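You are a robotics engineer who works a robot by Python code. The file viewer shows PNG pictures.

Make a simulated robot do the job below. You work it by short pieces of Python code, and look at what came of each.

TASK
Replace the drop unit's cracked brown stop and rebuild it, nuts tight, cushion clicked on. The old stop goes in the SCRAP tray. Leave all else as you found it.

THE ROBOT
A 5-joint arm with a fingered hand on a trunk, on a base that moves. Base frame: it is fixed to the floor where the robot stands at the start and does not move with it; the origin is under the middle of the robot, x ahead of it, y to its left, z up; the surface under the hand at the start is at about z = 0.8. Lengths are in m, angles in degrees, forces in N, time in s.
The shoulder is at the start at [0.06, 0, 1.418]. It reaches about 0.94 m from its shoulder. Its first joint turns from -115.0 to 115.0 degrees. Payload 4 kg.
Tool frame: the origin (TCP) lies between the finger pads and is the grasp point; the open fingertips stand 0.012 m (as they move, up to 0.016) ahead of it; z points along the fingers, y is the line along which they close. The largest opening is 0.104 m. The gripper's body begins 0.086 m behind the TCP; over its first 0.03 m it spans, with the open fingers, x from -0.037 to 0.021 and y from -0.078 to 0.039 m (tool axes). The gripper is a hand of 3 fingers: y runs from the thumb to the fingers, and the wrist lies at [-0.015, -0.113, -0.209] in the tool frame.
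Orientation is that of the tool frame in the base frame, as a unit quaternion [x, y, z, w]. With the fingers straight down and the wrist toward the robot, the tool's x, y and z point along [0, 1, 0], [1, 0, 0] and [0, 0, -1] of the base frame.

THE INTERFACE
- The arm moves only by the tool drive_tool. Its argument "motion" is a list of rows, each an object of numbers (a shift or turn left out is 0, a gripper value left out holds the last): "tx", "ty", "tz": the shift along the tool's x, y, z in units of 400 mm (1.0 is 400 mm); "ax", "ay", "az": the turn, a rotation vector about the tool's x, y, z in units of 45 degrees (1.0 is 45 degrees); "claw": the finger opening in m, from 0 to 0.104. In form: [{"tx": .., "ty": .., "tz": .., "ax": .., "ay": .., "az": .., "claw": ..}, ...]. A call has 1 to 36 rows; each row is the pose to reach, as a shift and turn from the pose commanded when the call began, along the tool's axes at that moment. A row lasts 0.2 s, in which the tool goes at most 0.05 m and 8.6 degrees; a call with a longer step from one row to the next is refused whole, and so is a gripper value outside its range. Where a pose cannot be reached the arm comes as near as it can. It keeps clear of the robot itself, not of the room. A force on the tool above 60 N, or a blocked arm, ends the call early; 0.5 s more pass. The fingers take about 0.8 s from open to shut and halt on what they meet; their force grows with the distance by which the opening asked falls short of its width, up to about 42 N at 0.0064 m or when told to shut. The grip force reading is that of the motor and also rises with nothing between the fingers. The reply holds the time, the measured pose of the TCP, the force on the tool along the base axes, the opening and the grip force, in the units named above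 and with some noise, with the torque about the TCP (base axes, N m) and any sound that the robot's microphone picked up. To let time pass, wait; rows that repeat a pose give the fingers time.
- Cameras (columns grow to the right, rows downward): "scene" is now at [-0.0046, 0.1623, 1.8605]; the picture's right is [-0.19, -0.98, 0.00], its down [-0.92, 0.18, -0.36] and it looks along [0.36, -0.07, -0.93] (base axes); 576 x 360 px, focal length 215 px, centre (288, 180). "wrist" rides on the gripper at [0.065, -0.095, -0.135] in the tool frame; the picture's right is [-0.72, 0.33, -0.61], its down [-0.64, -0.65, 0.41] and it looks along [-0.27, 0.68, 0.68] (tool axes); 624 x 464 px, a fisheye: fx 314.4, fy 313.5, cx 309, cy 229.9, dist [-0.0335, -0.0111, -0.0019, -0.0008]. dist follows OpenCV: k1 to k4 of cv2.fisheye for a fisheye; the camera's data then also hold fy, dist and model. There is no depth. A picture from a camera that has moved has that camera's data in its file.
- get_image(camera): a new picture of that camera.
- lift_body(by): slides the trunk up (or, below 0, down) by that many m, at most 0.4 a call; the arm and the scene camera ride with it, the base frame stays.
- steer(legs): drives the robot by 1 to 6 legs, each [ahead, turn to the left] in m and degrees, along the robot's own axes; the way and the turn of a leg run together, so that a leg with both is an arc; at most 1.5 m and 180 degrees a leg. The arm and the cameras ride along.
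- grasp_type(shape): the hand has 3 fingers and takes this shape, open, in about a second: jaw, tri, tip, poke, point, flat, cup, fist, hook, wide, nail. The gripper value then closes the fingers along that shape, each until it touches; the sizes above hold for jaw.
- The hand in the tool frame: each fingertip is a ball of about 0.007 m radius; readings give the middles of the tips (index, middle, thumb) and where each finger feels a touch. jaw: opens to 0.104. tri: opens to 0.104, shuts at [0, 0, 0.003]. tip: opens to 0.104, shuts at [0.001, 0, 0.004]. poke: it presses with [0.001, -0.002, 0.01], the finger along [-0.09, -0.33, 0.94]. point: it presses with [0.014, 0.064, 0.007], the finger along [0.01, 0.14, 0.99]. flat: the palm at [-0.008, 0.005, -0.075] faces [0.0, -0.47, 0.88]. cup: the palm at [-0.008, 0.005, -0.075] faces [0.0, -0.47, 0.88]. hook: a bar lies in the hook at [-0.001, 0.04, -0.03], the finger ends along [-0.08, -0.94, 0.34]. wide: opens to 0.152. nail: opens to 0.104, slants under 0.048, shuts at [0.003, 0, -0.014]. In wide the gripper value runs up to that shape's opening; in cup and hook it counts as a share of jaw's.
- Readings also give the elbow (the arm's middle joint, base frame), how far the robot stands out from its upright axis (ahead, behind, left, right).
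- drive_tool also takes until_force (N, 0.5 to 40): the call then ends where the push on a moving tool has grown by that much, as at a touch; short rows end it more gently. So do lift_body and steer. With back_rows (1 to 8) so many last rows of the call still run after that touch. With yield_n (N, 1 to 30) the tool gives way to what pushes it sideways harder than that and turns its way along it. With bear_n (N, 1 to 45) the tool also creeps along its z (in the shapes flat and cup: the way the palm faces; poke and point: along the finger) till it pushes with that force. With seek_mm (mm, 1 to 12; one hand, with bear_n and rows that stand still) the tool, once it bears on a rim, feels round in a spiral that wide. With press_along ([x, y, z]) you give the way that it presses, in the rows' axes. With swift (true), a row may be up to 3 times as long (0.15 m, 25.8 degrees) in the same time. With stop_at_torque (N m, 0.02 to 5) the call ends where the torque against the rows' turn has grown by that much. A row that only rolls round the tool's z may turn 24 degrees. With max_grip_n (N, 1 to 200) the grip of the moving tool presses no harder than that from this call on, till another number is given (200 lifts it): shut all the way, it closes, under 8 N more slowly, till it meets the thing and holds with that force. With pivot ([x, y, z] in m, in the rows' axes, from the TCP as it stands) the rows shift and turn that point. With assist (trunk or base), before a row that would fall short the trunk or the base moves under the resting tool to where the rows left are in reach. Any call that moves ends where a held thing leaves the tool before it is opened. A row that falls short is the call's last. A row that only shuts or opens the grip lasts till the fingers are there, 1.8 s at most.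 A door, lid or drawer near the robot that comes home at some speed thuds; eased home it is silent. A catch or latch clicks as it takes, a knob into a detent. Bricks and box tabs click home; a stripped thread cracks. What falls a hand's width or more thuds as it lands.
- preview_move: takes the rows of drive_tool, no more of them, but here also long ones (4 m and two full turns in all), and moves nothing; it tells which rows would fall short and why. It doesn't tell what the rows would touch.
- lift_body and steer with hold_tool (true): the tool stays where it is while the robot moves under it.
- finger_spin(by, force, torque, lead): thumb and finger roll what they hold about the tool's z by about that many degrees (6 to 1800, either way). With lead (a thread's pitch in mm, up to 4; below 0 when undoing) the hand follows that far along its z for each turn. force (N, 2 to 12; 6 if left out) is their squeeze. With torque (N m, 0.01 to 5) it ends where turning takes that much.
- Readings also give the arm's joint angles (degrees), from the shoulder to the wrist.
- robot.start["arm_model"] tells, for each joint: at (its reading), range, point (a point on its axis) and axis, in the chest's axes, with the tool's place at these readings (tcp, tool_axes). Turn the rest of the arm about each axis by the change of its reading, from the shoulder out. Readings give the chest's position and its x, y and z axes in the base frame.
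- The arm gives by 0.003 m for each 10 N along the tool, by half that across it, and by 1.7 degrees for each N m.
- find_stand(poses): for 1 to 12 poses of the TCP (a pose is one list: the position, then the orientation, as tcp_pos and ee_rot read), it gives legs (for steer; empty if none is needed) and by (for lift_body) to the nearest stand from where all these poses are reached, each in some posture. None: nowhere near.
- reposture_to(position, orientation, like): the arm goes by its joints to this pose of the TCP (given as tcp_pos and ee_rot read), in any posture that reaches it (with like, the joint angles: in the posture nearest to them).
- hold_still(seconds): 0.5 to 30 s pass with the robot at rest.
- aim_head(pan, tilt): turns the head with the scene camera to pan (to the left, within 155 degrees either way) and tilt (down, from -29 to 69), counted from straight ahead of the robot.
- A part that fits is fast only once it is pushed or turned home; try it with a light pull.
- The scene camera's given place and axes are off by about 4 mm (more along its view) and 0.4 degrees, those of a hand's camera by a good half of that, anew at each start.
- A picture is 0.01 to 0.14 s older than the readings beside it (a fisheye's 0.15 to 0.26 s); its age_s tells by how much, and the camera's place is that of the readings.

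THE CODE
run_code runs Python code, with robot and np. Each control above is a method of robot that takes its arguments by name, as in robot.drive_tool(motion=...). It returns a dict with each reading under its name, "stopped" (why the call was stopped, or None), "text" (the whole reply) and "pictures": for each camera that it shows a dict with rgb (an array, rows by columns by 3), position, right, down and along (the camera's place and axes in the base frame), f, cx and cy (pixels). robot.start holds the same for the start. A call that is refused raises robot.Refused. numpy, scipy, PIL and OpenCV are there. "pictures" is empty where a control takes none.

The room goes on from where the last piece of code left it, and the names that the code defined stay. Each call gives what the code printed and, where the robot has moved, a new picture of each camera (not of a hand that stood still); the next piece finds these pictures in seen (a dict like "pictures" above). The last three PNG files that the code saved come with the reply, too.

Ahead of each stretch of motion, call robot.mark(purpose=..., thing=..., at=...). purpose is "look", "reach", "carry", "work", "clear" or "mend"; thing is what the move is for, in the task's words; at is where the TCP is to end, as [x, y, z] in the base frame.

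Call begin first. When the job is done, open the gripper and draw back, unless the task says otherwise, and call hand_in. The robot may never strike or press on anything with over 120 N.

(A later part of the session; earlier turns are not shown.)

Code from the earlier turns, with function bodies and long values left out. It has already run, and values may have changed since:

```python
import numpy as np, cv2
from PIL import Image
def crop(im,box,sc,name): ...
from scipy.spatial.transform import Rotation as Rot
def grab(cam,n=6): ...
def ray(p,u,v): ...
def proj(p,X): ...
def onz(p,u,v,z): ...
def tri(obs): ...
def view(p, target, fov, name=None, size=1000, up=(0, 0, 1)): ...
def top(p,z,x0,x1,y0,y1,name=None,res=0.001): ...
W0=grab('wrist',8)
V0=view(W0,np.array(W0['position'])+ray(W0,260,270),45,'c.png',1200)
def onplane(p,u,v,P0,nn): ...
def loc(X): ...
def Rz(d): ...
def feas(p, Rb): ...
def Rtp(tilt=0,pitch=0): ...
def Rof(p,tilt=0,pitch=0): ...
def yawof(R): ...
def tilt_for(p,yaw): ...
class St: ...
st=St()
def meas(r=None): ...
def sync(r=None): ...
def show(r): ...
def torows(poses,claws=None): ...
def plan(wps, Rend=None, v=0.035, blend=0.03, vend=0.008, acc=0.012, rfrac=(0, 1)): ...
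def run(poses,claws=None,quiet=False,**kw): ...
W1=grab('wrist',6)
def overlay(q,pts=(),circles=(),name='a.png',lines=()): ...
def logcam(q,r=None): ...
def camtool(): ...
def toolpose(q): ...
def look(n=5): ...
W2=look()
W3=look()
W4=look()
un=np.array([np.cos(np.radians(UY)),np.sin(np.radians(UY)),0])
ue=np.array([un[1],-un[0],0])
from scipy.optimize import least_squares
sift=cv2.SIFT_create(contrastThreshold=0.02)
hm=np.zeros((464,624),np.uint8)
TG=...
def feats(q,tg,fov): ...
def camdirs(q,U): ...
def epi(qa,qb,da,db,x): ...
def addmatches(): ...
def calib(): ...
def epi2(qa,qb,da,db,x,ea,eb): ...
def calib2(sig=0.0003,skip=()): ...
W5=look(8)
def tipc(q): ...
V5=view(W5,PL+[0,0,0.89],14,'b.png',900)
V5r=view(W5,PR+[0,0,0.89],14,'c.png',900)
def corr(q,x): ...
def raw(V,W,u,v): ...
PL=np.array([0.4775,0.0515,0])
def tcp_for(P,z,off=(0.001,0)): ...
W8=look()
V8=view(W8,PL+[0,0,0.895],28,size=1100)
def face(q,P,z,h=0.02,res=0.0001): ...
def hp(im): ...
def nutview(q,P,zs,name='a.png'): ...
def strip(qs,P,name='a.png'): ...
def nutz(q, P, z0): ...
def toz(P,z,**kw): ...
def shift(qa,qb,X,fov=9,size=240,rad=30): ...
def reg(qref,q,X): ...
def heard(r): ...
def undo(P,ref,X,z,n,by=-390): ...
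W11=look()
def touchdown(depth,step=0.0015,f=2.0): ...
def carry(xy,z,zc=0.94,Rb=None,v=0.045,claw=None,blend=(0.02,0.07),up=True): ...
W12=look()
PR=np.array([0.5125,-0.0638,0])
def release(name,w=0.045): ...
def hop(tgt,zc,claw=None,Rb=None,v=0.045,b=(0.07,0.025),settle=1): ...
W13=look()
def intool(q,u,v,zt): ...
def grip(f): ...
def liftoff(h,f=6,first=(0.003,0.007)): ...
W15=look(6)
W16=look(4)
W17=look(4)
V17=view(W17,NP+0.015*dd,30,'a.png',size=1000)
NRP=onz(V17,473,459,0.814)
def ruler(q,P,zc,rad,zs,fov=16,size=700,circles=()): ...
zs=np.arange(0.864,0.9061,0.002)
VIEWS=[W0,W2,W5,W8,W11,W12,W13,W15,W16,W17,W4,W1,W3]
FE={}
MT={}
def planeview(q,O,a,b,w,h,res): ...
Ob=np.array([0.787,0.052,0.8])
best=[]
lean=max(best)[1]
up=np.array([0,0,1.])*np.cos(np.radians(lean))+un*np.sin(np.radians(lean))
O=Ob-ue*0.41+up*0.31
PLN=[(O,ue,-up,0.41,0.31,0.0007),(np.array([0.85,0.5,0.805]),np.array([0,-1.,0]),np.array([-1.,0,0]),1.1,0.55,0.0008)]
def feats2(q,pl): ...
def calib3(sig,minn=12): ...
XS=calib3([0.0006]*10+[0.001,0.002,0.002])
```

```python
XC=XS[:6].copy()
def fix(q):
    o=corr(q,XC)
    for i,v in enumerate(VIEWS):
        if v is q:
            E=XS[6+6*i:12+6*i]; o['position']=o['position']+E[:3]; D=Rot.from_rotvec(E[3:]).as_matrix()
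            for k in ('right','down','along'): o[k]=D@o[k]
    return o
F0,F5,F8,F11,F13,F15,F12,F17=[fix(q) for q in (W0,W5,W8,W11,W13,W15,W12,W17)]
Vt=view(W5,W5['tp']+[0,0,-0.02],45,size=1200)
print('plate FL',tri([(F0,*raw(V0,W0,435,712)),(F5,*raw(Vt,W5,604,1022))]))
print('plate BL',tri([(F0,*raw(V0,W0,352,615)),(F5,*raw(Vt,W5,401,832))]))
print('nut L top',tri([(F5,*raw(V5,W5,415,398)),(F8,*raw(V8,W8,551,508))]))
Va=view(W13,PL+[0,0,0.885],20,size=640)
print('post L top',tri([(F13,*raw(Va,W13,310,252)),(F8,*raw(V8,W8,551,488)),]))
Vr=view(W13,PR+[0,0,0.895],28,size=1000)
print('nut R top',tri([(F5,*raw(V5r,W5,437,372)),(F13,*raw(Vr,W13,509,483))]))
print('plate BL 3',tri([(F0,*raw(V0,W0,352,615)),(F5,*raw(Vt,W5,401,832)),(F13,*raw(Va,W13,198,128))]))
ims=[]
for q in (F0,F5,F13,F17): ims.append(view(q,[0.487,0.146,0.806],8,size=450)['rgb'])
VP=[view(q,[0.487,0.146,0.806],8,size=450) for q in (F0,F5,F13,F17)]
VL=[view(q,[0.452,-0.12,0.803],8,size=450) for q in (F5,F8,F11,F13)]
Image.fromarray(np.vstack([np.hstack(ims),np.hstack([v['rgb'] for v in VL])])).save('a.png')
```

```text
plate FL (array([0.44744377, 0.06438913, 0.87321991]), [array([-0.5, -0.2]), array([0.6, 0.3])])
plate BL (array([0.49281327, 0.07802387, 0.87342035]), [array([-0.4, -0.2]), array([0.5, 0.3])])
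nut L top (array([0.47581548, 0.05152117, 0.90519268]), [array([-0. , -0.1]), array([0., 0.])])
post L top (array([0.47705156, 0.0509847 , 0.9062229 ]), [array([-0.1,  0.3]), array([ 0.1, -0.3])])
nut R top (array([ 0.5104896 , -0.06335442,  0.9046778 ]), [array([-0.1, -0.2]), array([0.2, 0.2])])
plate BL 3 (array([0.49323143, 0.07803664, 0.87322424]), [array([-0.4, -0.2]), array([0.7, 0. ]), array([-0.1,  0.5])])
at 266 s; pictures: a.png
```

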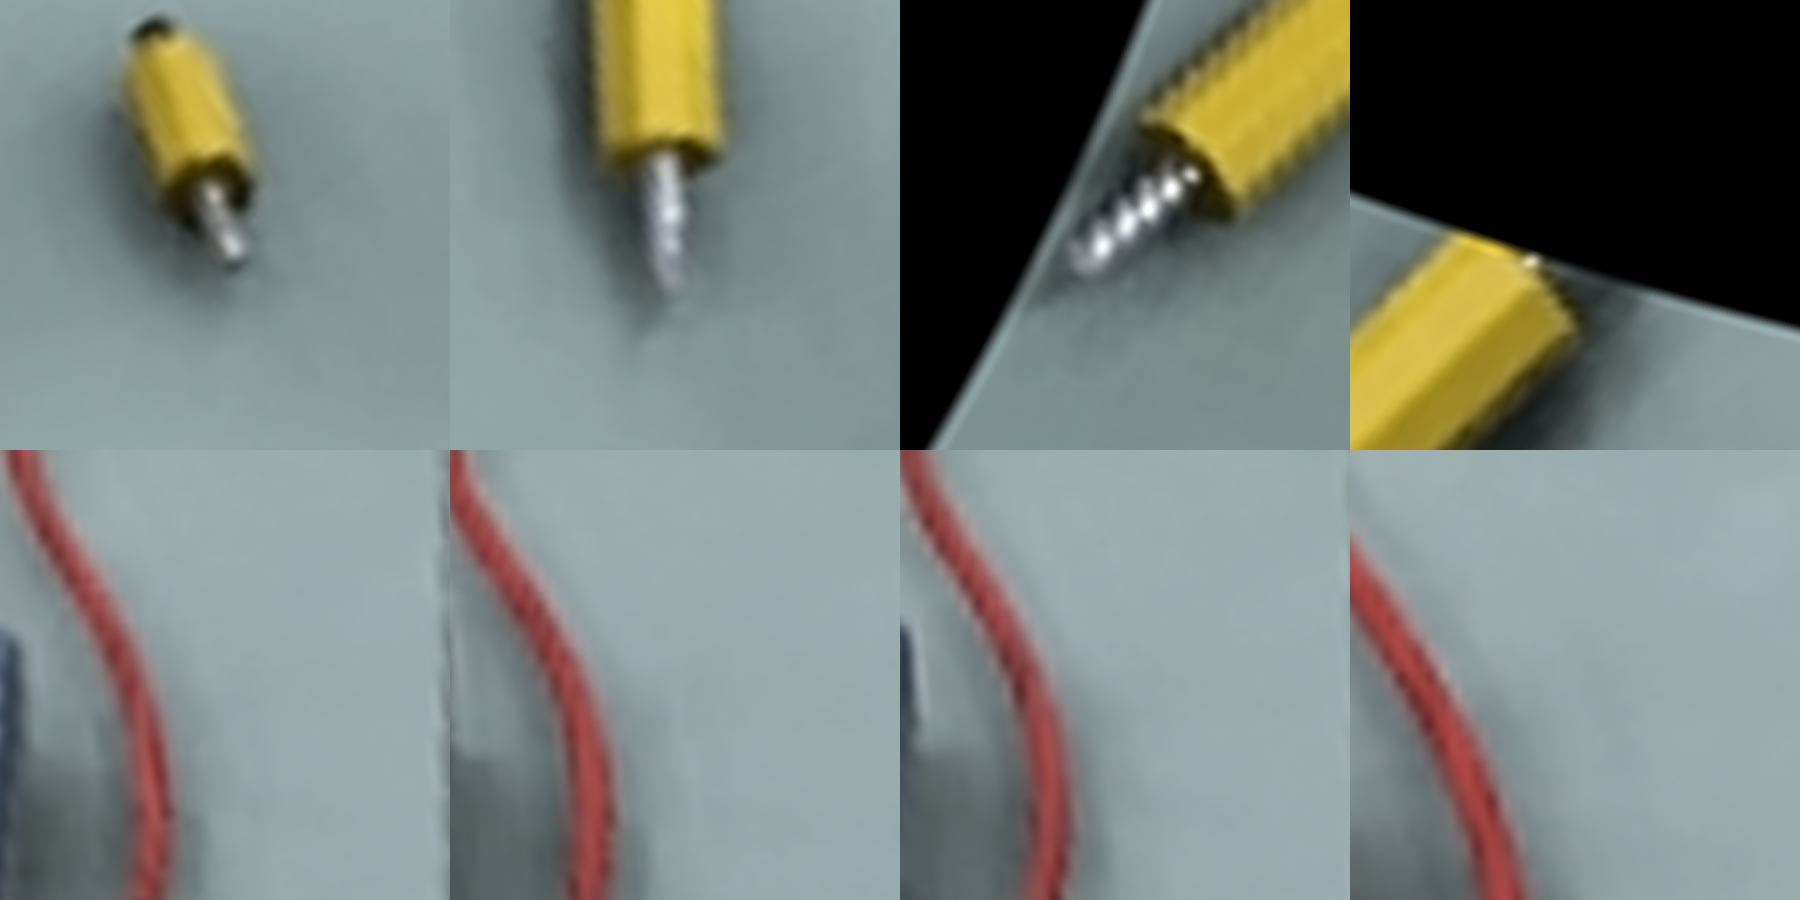

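```python
print('plug pin root',tri([(VP[0],211,192),(VP[1],215,152),(VP[2],290,175)]))
PL=np.array([0.4770,0.0511,0]); PR=np.array([0.5113,-0.0639,0])
robot.mark(purpose='reach',thing='left ring and bush',at=[*PL[:2],0.885])
r=robot.grasp_type(shape='tri'); st.last=r; show(r)
pg=tcp_for(PL,0.918,(-0.0015,0))
r=hop(pg,0.955,claw=0.036,b=(0.06,0.04),settle=2)
W18=look(4); F18=fix(W18)
V=view(F18,PL+[0,0,0.895],26,size=1000)
def tipc(q):
    out=[]
    for t in q['r']['fingertips']:
        X=q['tp']+q['tR']@np.array(t); d=X-q['position']; out.append((X,0.007,d/np.linalg.norm(d)))
    return out
overlay(V,circles=tipc(F18)+[(PL+[0,0,0.888],0.012),(PL+[0,0,0.906],0.003)],name='a.png');
```

```text
plug pin root (array([0.4945494 , 0.14943771, 0.80462135]), [array([-1.5,  1. ]), array([3.6, 0.1]), array([-0.9, -2.1])])
t 266.4 p [0.6244 0.184  0.8919] z [ 0.004 -0.001 -1.   ] yaw 16.8 F [0.4, 0.1, -0.5] T [-0.03, 0.02, -0.01] w 0.1003 g 0.1 stop None
   | fingertips: [[0.0082, 0.0589, 0.0029], [-0.0096, 0.0551, 0.0053], [-0.0002, -0.0595, 0.0023]]
t 268.9 p [0.4768 0.0512 0.9187] z [ 0.    -0.006 -1.   ] yaw 5.4 F [-0.7, 0.7, 0.3] T [0.02, -0.02, 0.01] w 0.0343 g 0.1 stop None
   | mean force: [-0.1, -0.32, -0.52]
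   | fingertips: [[0.009, 0.0249, 0.0041], [-0.009, 0.025, 0.0036], [0.0006, -0.0265, 0.0034]]
   | joints allow a turn about the tool's z of: [0.0, 0.0]
   err mm [-0.1 -1.4  0.7] deg [-0.32 -0.01  0.3 ]
tool by cam [0.4763 0.0517 0.9171] z [ 0.001 -0.003 -1.   ] yaw 5.48  cmd [0.4769 0.0526 0.918 ]
at 269 s; pictures: scene, wrist, a.png
```

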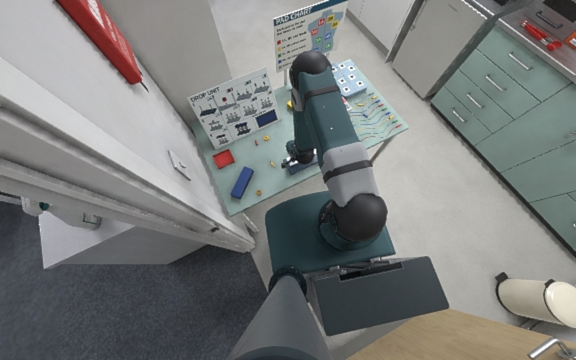

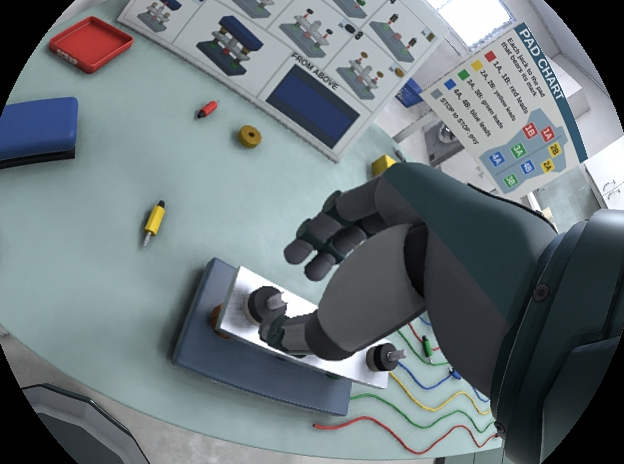

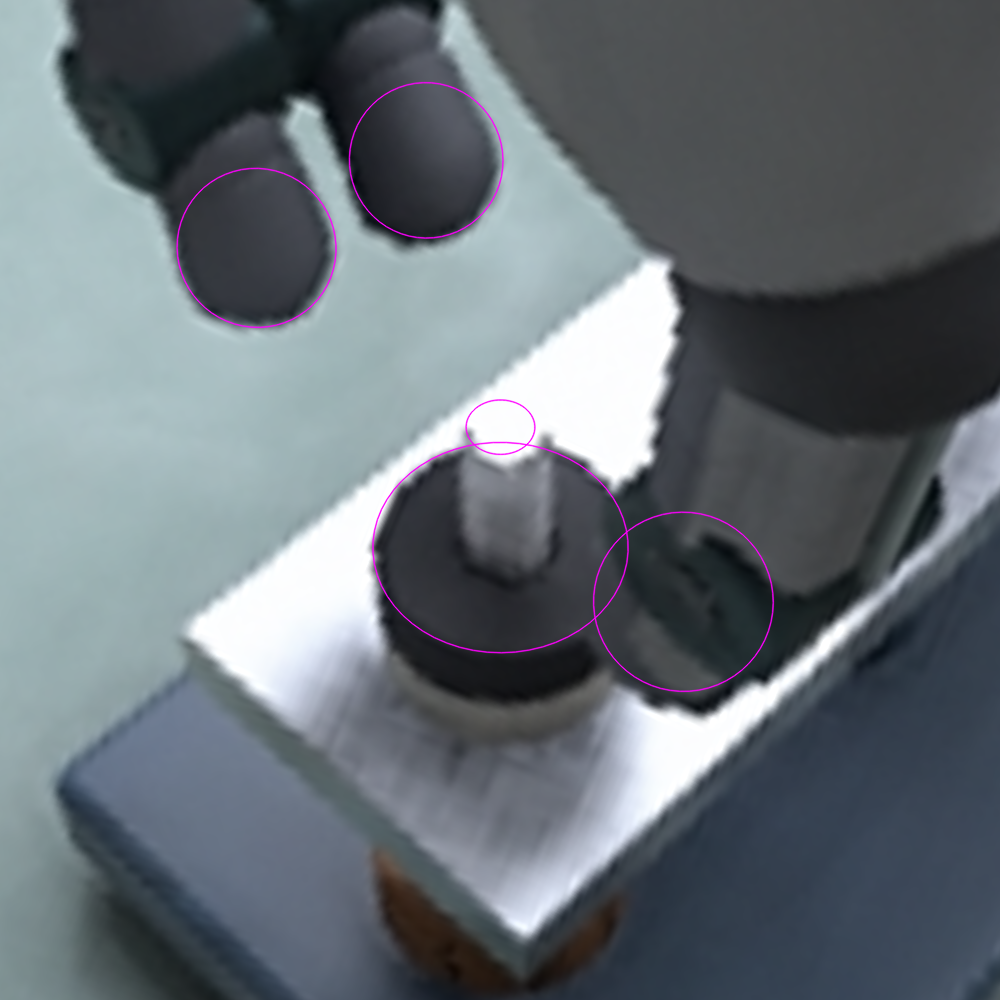

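```python
def best(q):
    # camera pose from both noisy readings, with the mount correction
    p,R=meas(q['r']); o=fix(q); d=(p-q['tp'])/2; o['position']=o['position']+d; o['tp']=q['tp']+d; return o
def totool(q,X): return q['tR'].T@(np.array(X)-q['tp'])
B18=best(W18); X=onz(B18,*raw(V,F18,506,555),0.888); print('ring',X,'in tool',totool(B18,X))
e=totool(B18,X); shiftw=B18['tR']@np.array([e[0],e[1]-0.0004,0]); print(shiftw)
p=st.p+shiftw; p[2]=0.891
r=run(plan([p],Rof(p),v=0.012,vend=0.005,acc=0.005),quiet=True)
r=touchdown(0.010,step=0.001,f=1.5)
W19=look(3)
```

```text
ring [0.47633141 0.05075465 0.888     ] in tool [-0.00056642 -0.00029     0.02989782]
[-6.32752248e-04 -6.29720838e-04  1.12700566e-06]
t 271.9 p [0.4758 0.0513 0.8857] z [ 0.002 -0.007 -1.   ] yaw 5.4 F [0.9, 0.0, 0.6] T [-0.01, -0.04, -0.01] w 0.0346 g 0.1 stop stopped in row 7: the force on the tool changed by as much as was asked; the commanded pose now lies on the row's line, as far along as the tool got
   | fingertips: [[0.009, 0.0249, 0.0041], [-0.009, 0.025, 0.0036], [0.0006, -0.0265, 0.0034]]
   | touch: [-, [-0.0138, 0.0228, 0.0125], -]
   | joints allow a turn about the tool's z of: [0.0, 0.0]
   | stopped in row 7: the force on the tool changed by as much as was asked; the commanded pose now lies on the row's line, as far along as the tool got
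   err mm [-0.4 -0.7  4.7] deg [-0.4  -0.1   0.38]
tool by cam [0.4765 0.0512 0.8862] z [ 0.002 -0.007 -1.   ] yaw 5.4  cmd [0.4762 0.052  0.8857]
at 272 s; pictures: scene, wrist
```

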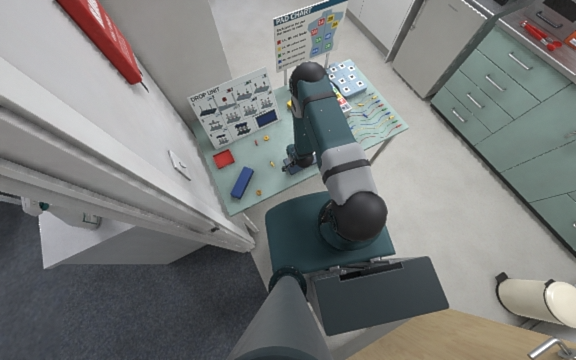

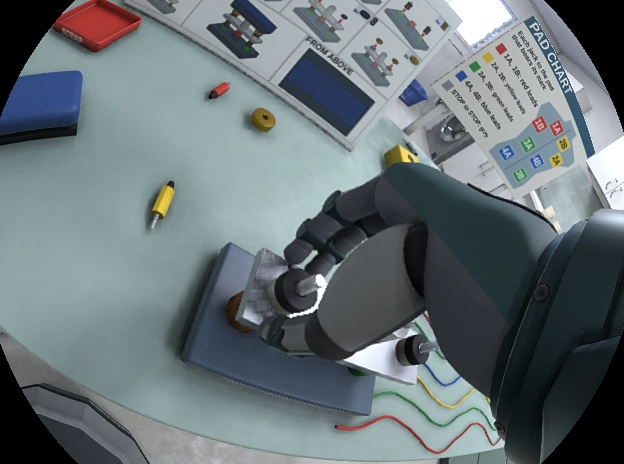

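```python
robot.mark(purpose='carry',thing='left ring and bush',at=[0.374,0.204,0.82])
r=grip(10); BL=dict(cmd=st.p.copy(),W=look(3))
p0=st.p.copy()
r=run([(p0+[0,0,d],st.R) for d in (0.002,0.005,0.008,0.011,0.011)],until_force=5)
W20=look(4)
a=view(best(BL['W']),PL+[0,0,0.885],22,size=700)['rgb']; b=view(best(W20),PL+[0,0,0.885],22,size=700)['rgb']
Image.fromarray(np.hstack([a,b])).save('a.png')
```

```text
t 273.0 p [0.4756 0.0499 0.8856] z [ 0.002 -0.007 -1.   ] yaw 5.4 F [-0.2, -0.8, 0.8] T [0.02, -0.01, -0.02] w 0.0246 g 5.4 stop None
   | mean force: [0.7, -0.15, 1.02]
   | fingertips: [[0.0076, 0.0203, 0.0032], [-0.0084, 0.0151, 0.0026], [0.0003, -0.0178, 0.0019]]
   | touch: [-, [-0.0077, 0.0111, 0.0033], [0.0004, -0.0122, 0.0044]]
   | joints allow a turn about the tool's z of: [0.0, 0.0]
   err mm [-0.6 -2.1 -0.1] deg [-0.4  -0.1   0.38]
tool by cam [0.4749 0.0508 0.8866] z [ 0.    -0.005 -1.   ] yaw 5.4  cmd [0.4762 0.052  0.8857]
t 274.5 p [0.4754 0.0511 0.8967] z [ 0.002 -0.007 -1.   ] yaw 5.4 F [-0.1, -0.4, -0.8] T [0.0, 0.02, -0.04] w 0.0196 g 9.9 stop None
   | fingertips: [[0.0083, 0.016, 0.0031], [-0.0086, 0.0145, 0.0035], [0.0011, -0.015, 0.0025]]
   | touch: [[0.0057, 0.0105, 0.0018], [-0.0069, 0.0115, 0.0039], [0.0, -0.0104, 0.0035]]
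   | joints allow a turn about the tool's z of: [0.0, 0.0]
   err mm [-0.8 -0.9  0. ] deg [-0.4  -0.1   0.38]
tool by cam [0.4754 0.0511 0.8965] z [ 0.002 -0.004 -1.   ] yaw 5.52  cmd [0.4762 0.052  0.8967]
at 275 s; pictures: scene, wrist, a.png
```

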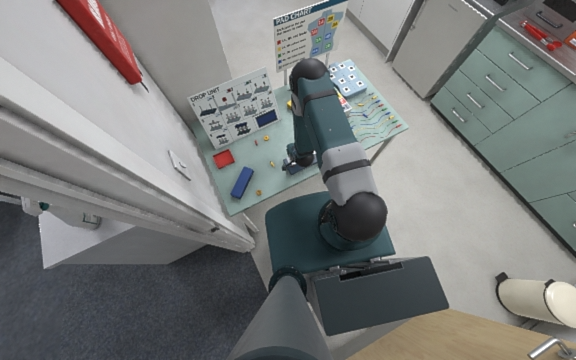

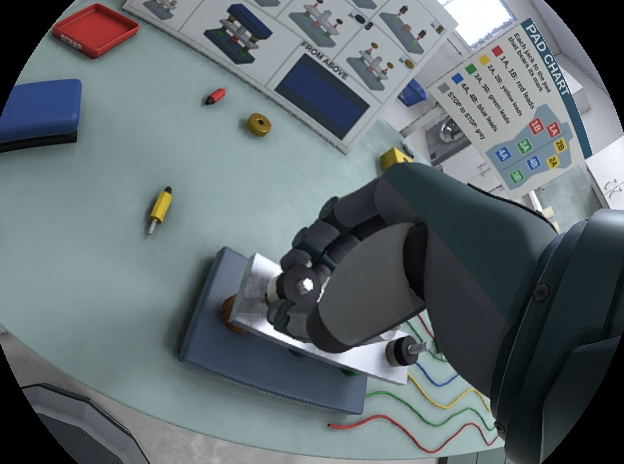

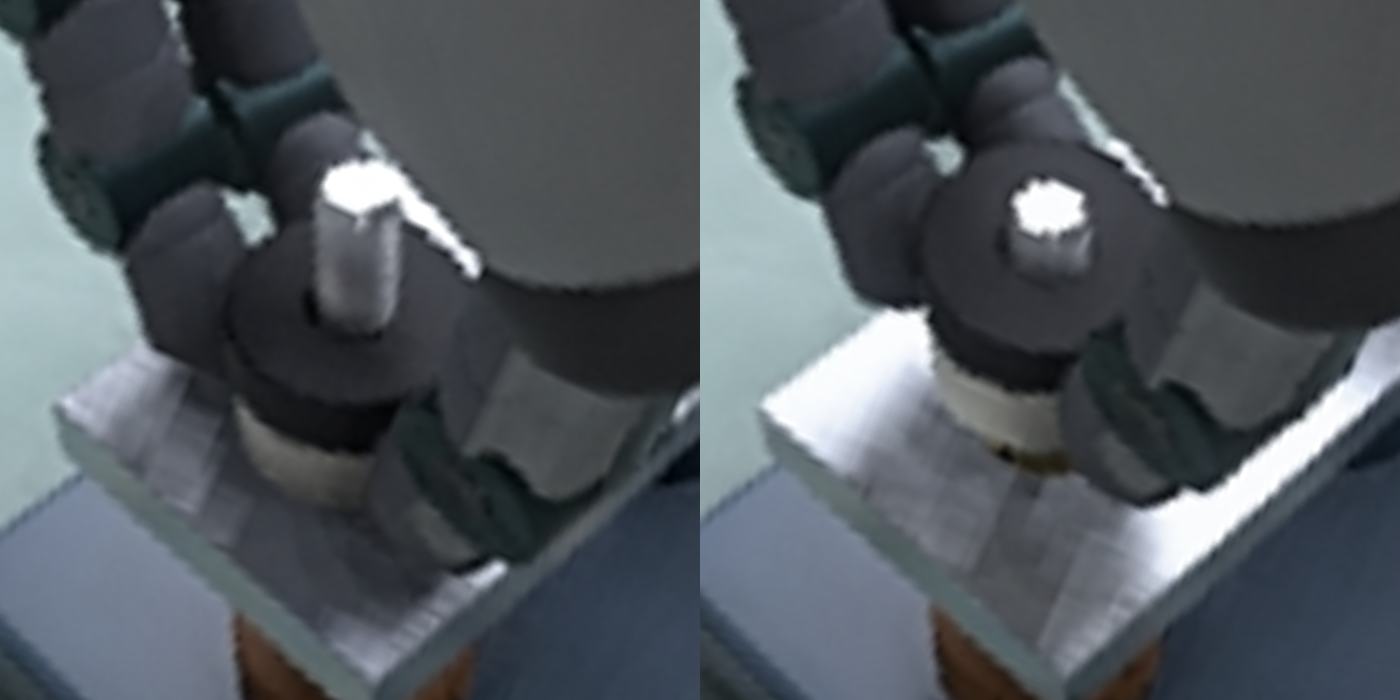

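```python
p0=st.p.copy()
r=run([(p0+[0,0,d],st.R) for d in (0.004,0.010,0.016,0.021,0.024,0.024)],until_force=6,max_grip_n=13)
W21=look(4)
def inhand(qs,name='a.png',fov=20,size=600,z=0.002):
    out=[]
    for q in qs:
        o=corr(q,XC); out.append(view(o,q['tp']+q['tR']@[0,0,z],fov,size=size,up=-q['tR'][:,2])['rgb'])
    Image.fromarray(np.hstack(out)).save(name)
inhand([BL['W'],W20,W21])
```

```text
t 276.1 p [0.4755 0.0503 0.9194] z [ 0.002 -0.007 -1.   ] yaw 5.4 F [-1.7, 0.4, -1.7] T [0.01, 0.03, 0.02] w 0.0159 g 13.1 stop None
   | fingertips: [[0.0073, 0.0147, 0.0025], [-0.0076, 0.0143, 0.0038], [-0.0002, -0.0148, 0.0028]]
   | touch: [[0.0061, 0.0104, 0.0037], [-0.0077, 0.0102, 0.0049], [-0.0009, -0.0102, 0.0041]]
   | joints allow a turn about the tool's z of: [0.0, 0.0]
   err mm [-0.7 -1.7 -1.3] deg [-0.4  -0.1   0.38]
tool by cam [0.4769 0.052  0.9189] z [-0.001 -0.005 -1.   ] yaw 5.45  cmd [0.4762 0.052  0.9207]
at 276 s; pictures: scene, wrist, a.png
```

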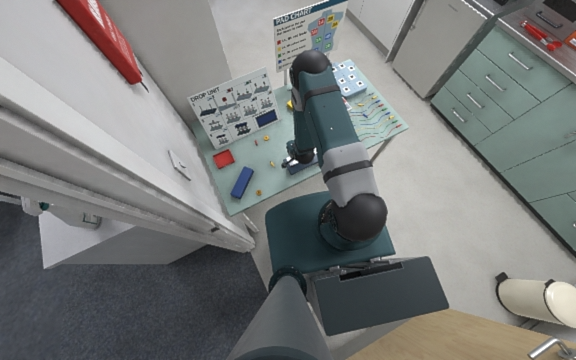

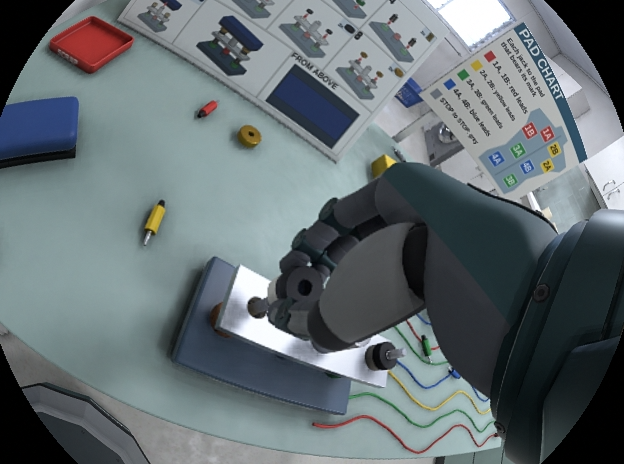

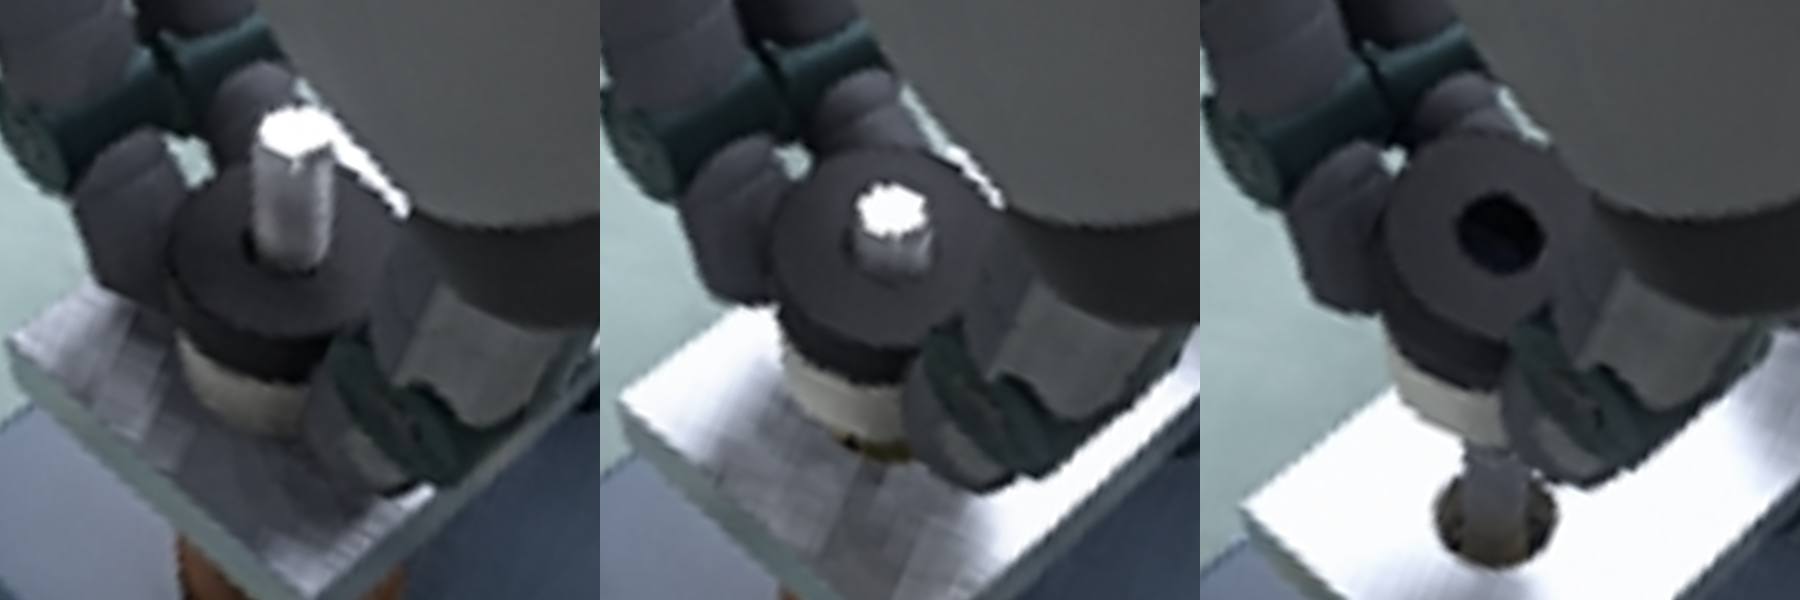

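```python
def toolcam(q):
    # the picture with its camera given in the tool frame
    t,Rt=camtool(); o=dict(q); o['position']=t; o['right'],o['down'],o['along']=Rt.T; return corr(o,XC)
def tview(q,fov=16,size=900,c=(0,0,0.002),gamma=None):
    V=view(toolcam(q),c,fov,size=size,up=(0,0,-1))
    if gamma: V['rgb']=(255*np.clip(V['rgb']/gamma[1],0,1)**gamma[0]).astype(np.uint8)
    return V
W21=look(8)
T1=tview(W20,gamma=(0.8,130)); T2=tview(W21,gamma=(0.8,130))
cs=[(np.array([0,0,-0.0025]),0.012),(np.array([0,0,-0.0025]),0.0045)]
Image.fromarray(np.hstack([overlay(T1,circles=cs,name='tmp.bmp'),overlay(T2,circles=cs,name='tmp.bmp')])).save('a.png')
```

```text
tool by cam [0.4769 0.0519 0.9189] z [-0.    -0.005 -1.   ] yaw 5.45  cmd [0.4762 0.052  0.9207]
at 276 s; pictures: a.png
```

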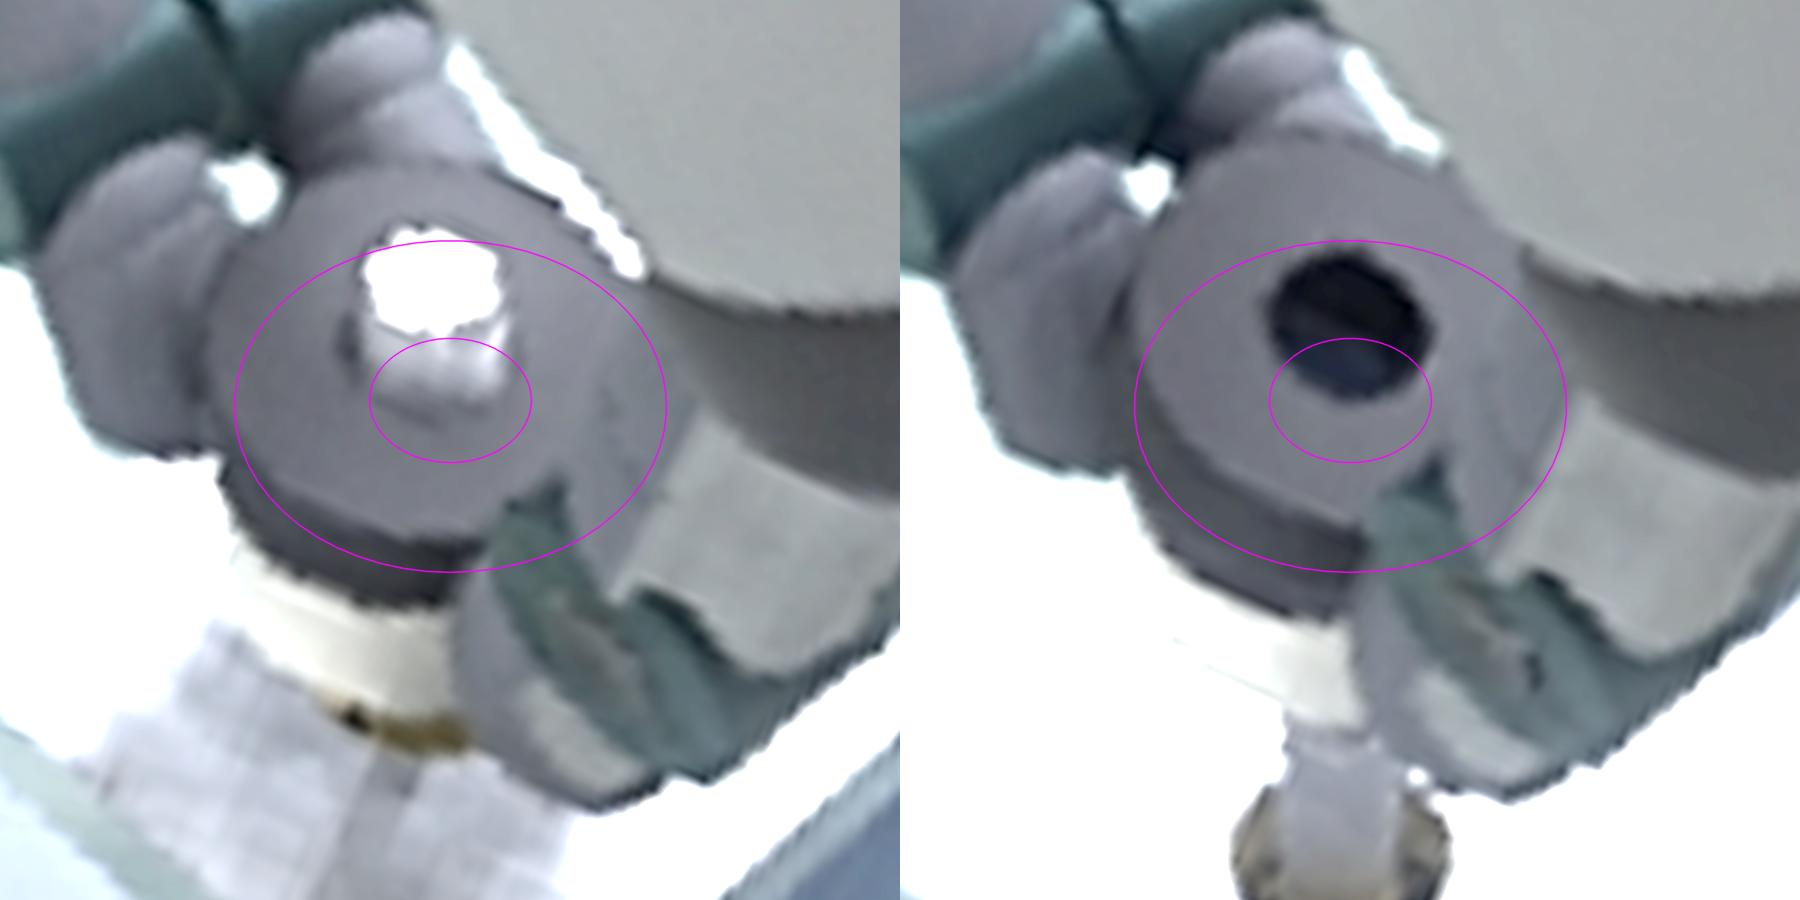

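```python
def fitcircle(V,pts,rad,centre=None,z0=-0.004,zsig=0.003):
    D=np.array([ray(V,*p) for p in pts]); o=V['position']
    def res(x):
        nn=np.array([x[3],x[4],1.]); nn/=np.linalg.norm(nn); P=o+D*(((x[:3]-o)@nn)/(D@nn))[:,None]
        e=list((np.linalg.norm(P-x[:3],axis=1)-rad)/0.0002)+[(x[2]-z0)/zsig]
        if centre is not None: e+=list((proj(V,x[:3])-centre)/4)
        return e
    s=least_squares(res,[0,0,z0,0,0],x_scale=[1e-3]*3+[0.05]*2)
    print('centre mm',np.round(s.x[:3]*1000,1),'lean of down-axis x,y deg',np.round(np.degrees(np.arctan(s.x[3:])),1),'rms',round(np.sqrt(np.mean(s.fun**2)),2)); return s.x
fitcircle(T2,[(235,295),(270,205),(310,155),(380,130),(450,135),(530,160),(600,215),(255,385),(310,460),(380,500),(450,525)],0.012,(452,327))
fitcircle(T1,[(205,350),(230,255),(290,190),(360,162),(440,168),(520,192),(590,240),(235,440),(300,500),(390,535),(470,540)],0.012);
r=run([(st.p,st.R)]*2,[0.0,0.0],max_grip_n=6)
W22=look(6); T3=tview(W22,gamma=(0.8,130))
Image.fromarray(np.hstack([overlay(T2,circles=cs,name='tmp.bmp'),overlay(T3,circles=cs,name='tmp.bmp')])).save('a.png')
```

```text
centre mm [-0.9  1.4 -7. ] lean of down-axis x,y deg [ 6.6 21.4] rms 0.8
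centre mm [ 0.7  1.6 -6. ] lean of down-axis x,y deg [ 0.7 13.3] rms 0.74
t 277.0 p [0.4764 0.0505 0.9212] z [ 0.002 -0.007 -1.   ] yaw 5.4 F [-1.5, 0.4, 0.5] T [0.01, 0.01, 0.01] w 0.0163 g 6.4 stop None
   | mean force: [-2.03, 0.24, -1.03]
   | fingertips: [[0.0077, 0.0157, 0.0038], [-0.0087, 0.0144, 0.0043], [0.0002, -0.0154, 0.0029]]
   | touch: [[0.0063, 0.0107, 0.0039], [-0.0071, 0.0092, 0.0036], [-0.0011, -0.0111, 0.0048]]
   | joints allow a turn about the tool's z of: [0.0, 0.0]
   err mm [ 0.2 -1.5  0.5] deg [-0.4  -0.1   0.38]
tool by cam [0.4775 0.052  0.9191] z [ 0.001 -0.005 -1.   ] yaw 5.45  cmd [0.4762 0.052  0.9207]
at 277 s; pictures: scene, wrist, a.png
```

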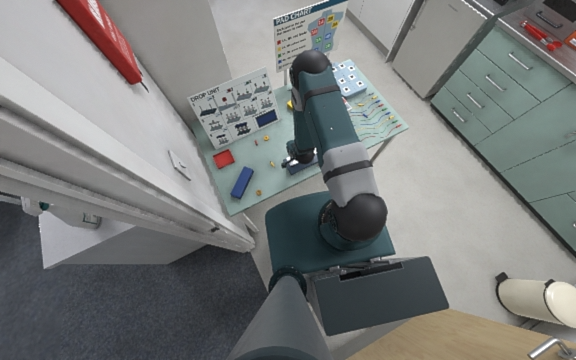

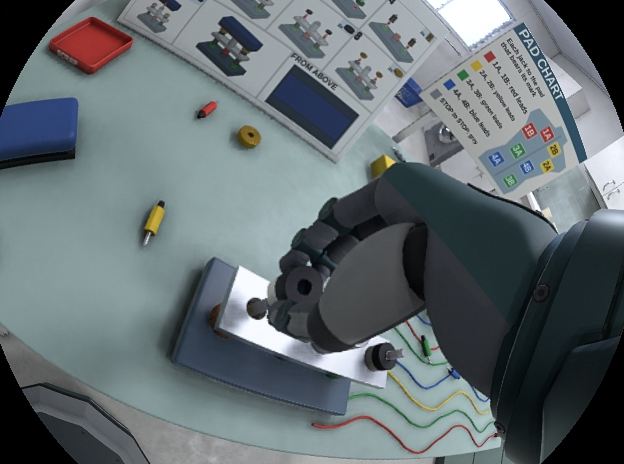

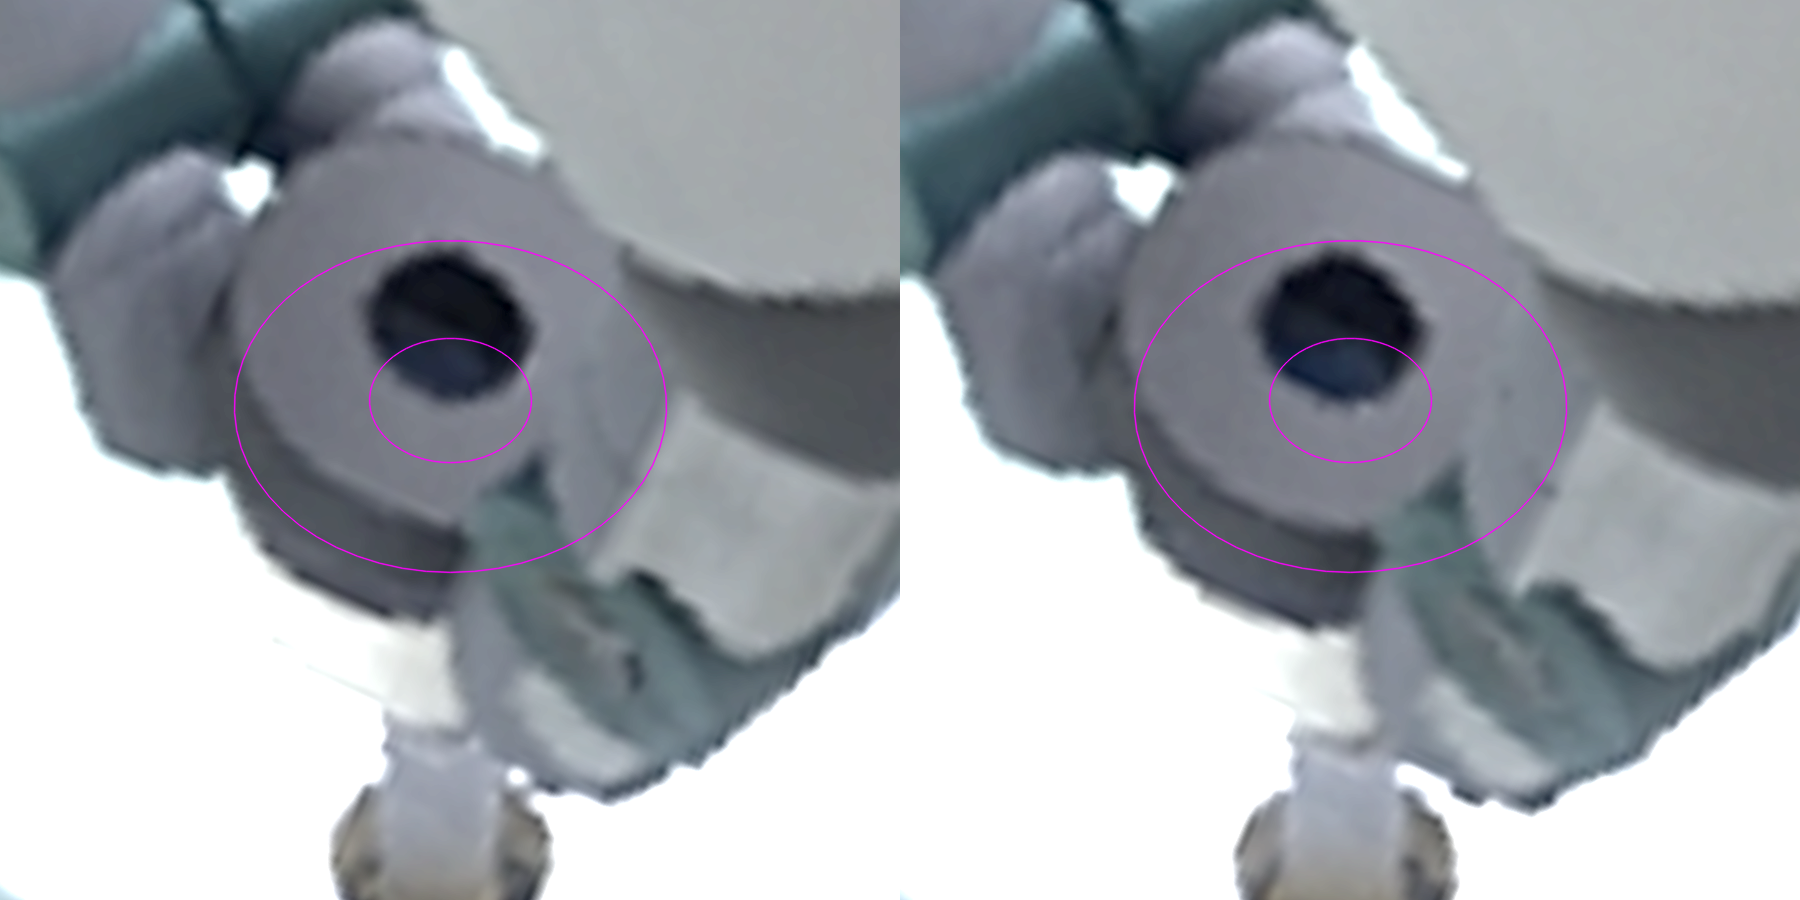

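```python
T3n=tview(W22,fov=20,size=1000,c=(0,0,0.012))
def tonz(V,u,v,z): 
    d=ray(V,u,v); o=V['position']; return o+d*(z-o[2])/d[2]
print('plate hole in tool',tonz(T3,443,855,0.0465))
T0=tview(BL['W'],fov=20,size=1000,c=(0,0,0.012))
P=tonz(T3,443,855,0.0465)
im=overlay(T3n,circles=[(P,0.0072),(P*[1,1,0]+[0,0,0.014],0.003),(P*[1,1,0]+[0,0,0.004],0.0115),(P*[1,1,0]+[0,0,0.012],0.0115),(P*[1,1,0]+[0,0,0.020],0.0065)],name='tmp.bmp')
g=(255*(T3n['rgb']/255.)**2.5).astype(np.uint8)
Image.fromarray(np.hstack([im,g])).save('a.png')
```

```text
plate hole in tool [-7.02848922e-05  9.47762491e-04  4.65000000e-02]
at 277 s; pictures: a.png
```

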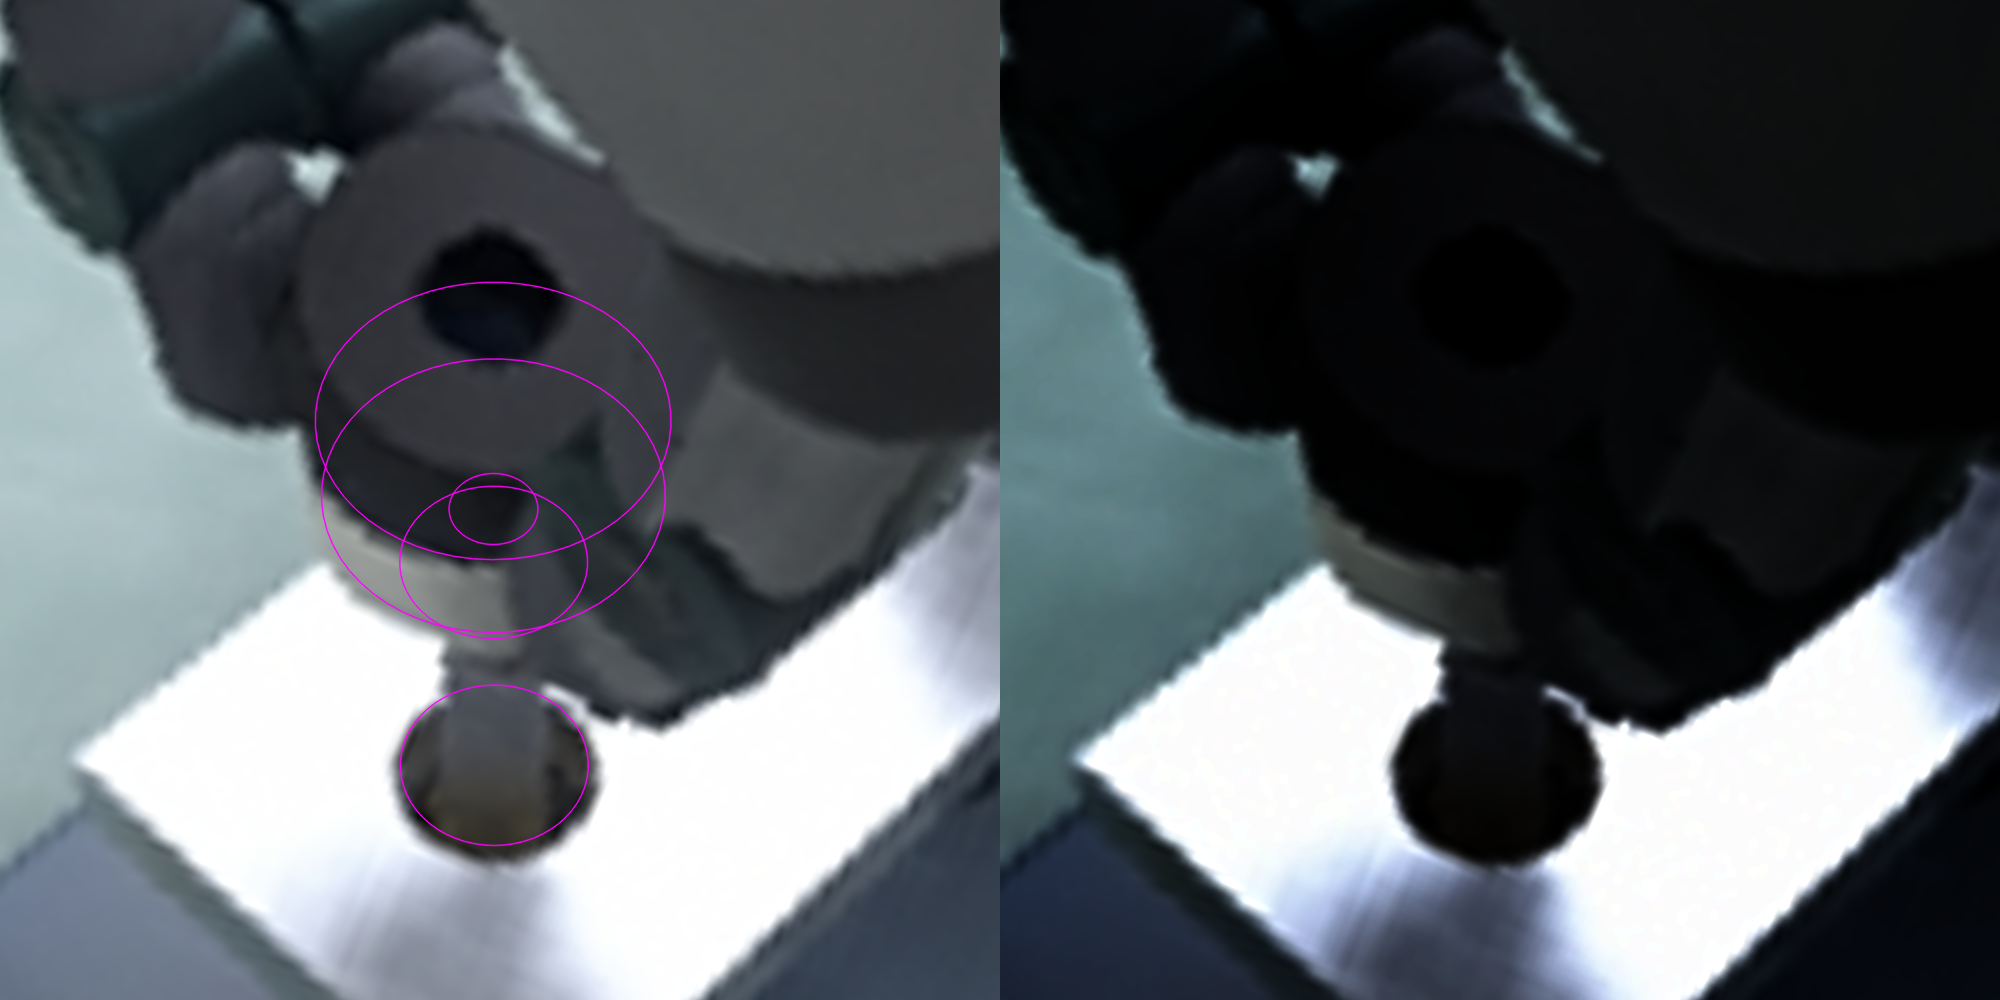

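```python
robot.mark(purpose='mend',thing='left ring and bush',at=[float(v) for v in BL['cmd']])
p0=st.p.copy()
r=run([(p0-[0,0,d],st.R) for d in (0.003,0.006,0.009,0.012,0.015,0.018,0.021,0.023,0.023)],until_force=5)
W23=look(5); T4=tview(W23,fov=20,size=1000,c=(0,0,0.008),gamma=(0.8,200)); Image.fromarray(T4['rgb']).save('a.png')
```

```text
t 278.9 p [0.4771 0.0516 0.8976] z [ 0.002 -0.007 -1.   ] yaw 5.4 F [-0.3, 0.2, -0.5] T [0.01, 0.02, 0.01] w 0.0188 g 6.1 stop None
   | fingertips: [[0.0082, 0.0147, 0.0026], [-0.0081, 0.0135, 0.004], [-0.0002, -0.0156, 0.0016]]
   | touch: [[0.0056, 0.0103, 0.0043], [-0.0066, 0.0118, 0.004], [-0.0011, -0.0108, 0.0039]]
   | joints allow a turn about the tool's z of: [0.0, 0.0]
   err mm [ 0.9 -0.4 -0.1] deg [-0.4  -0.1   0.38]
tool by cam [0.4757 0.0518 0.8977] z [ 0.002 -0.007 -1.   ] yaw 5.45  cmd [0.4762 0.052  0.8977]
at 279 s; pictures: scene, wrist, a.png
```

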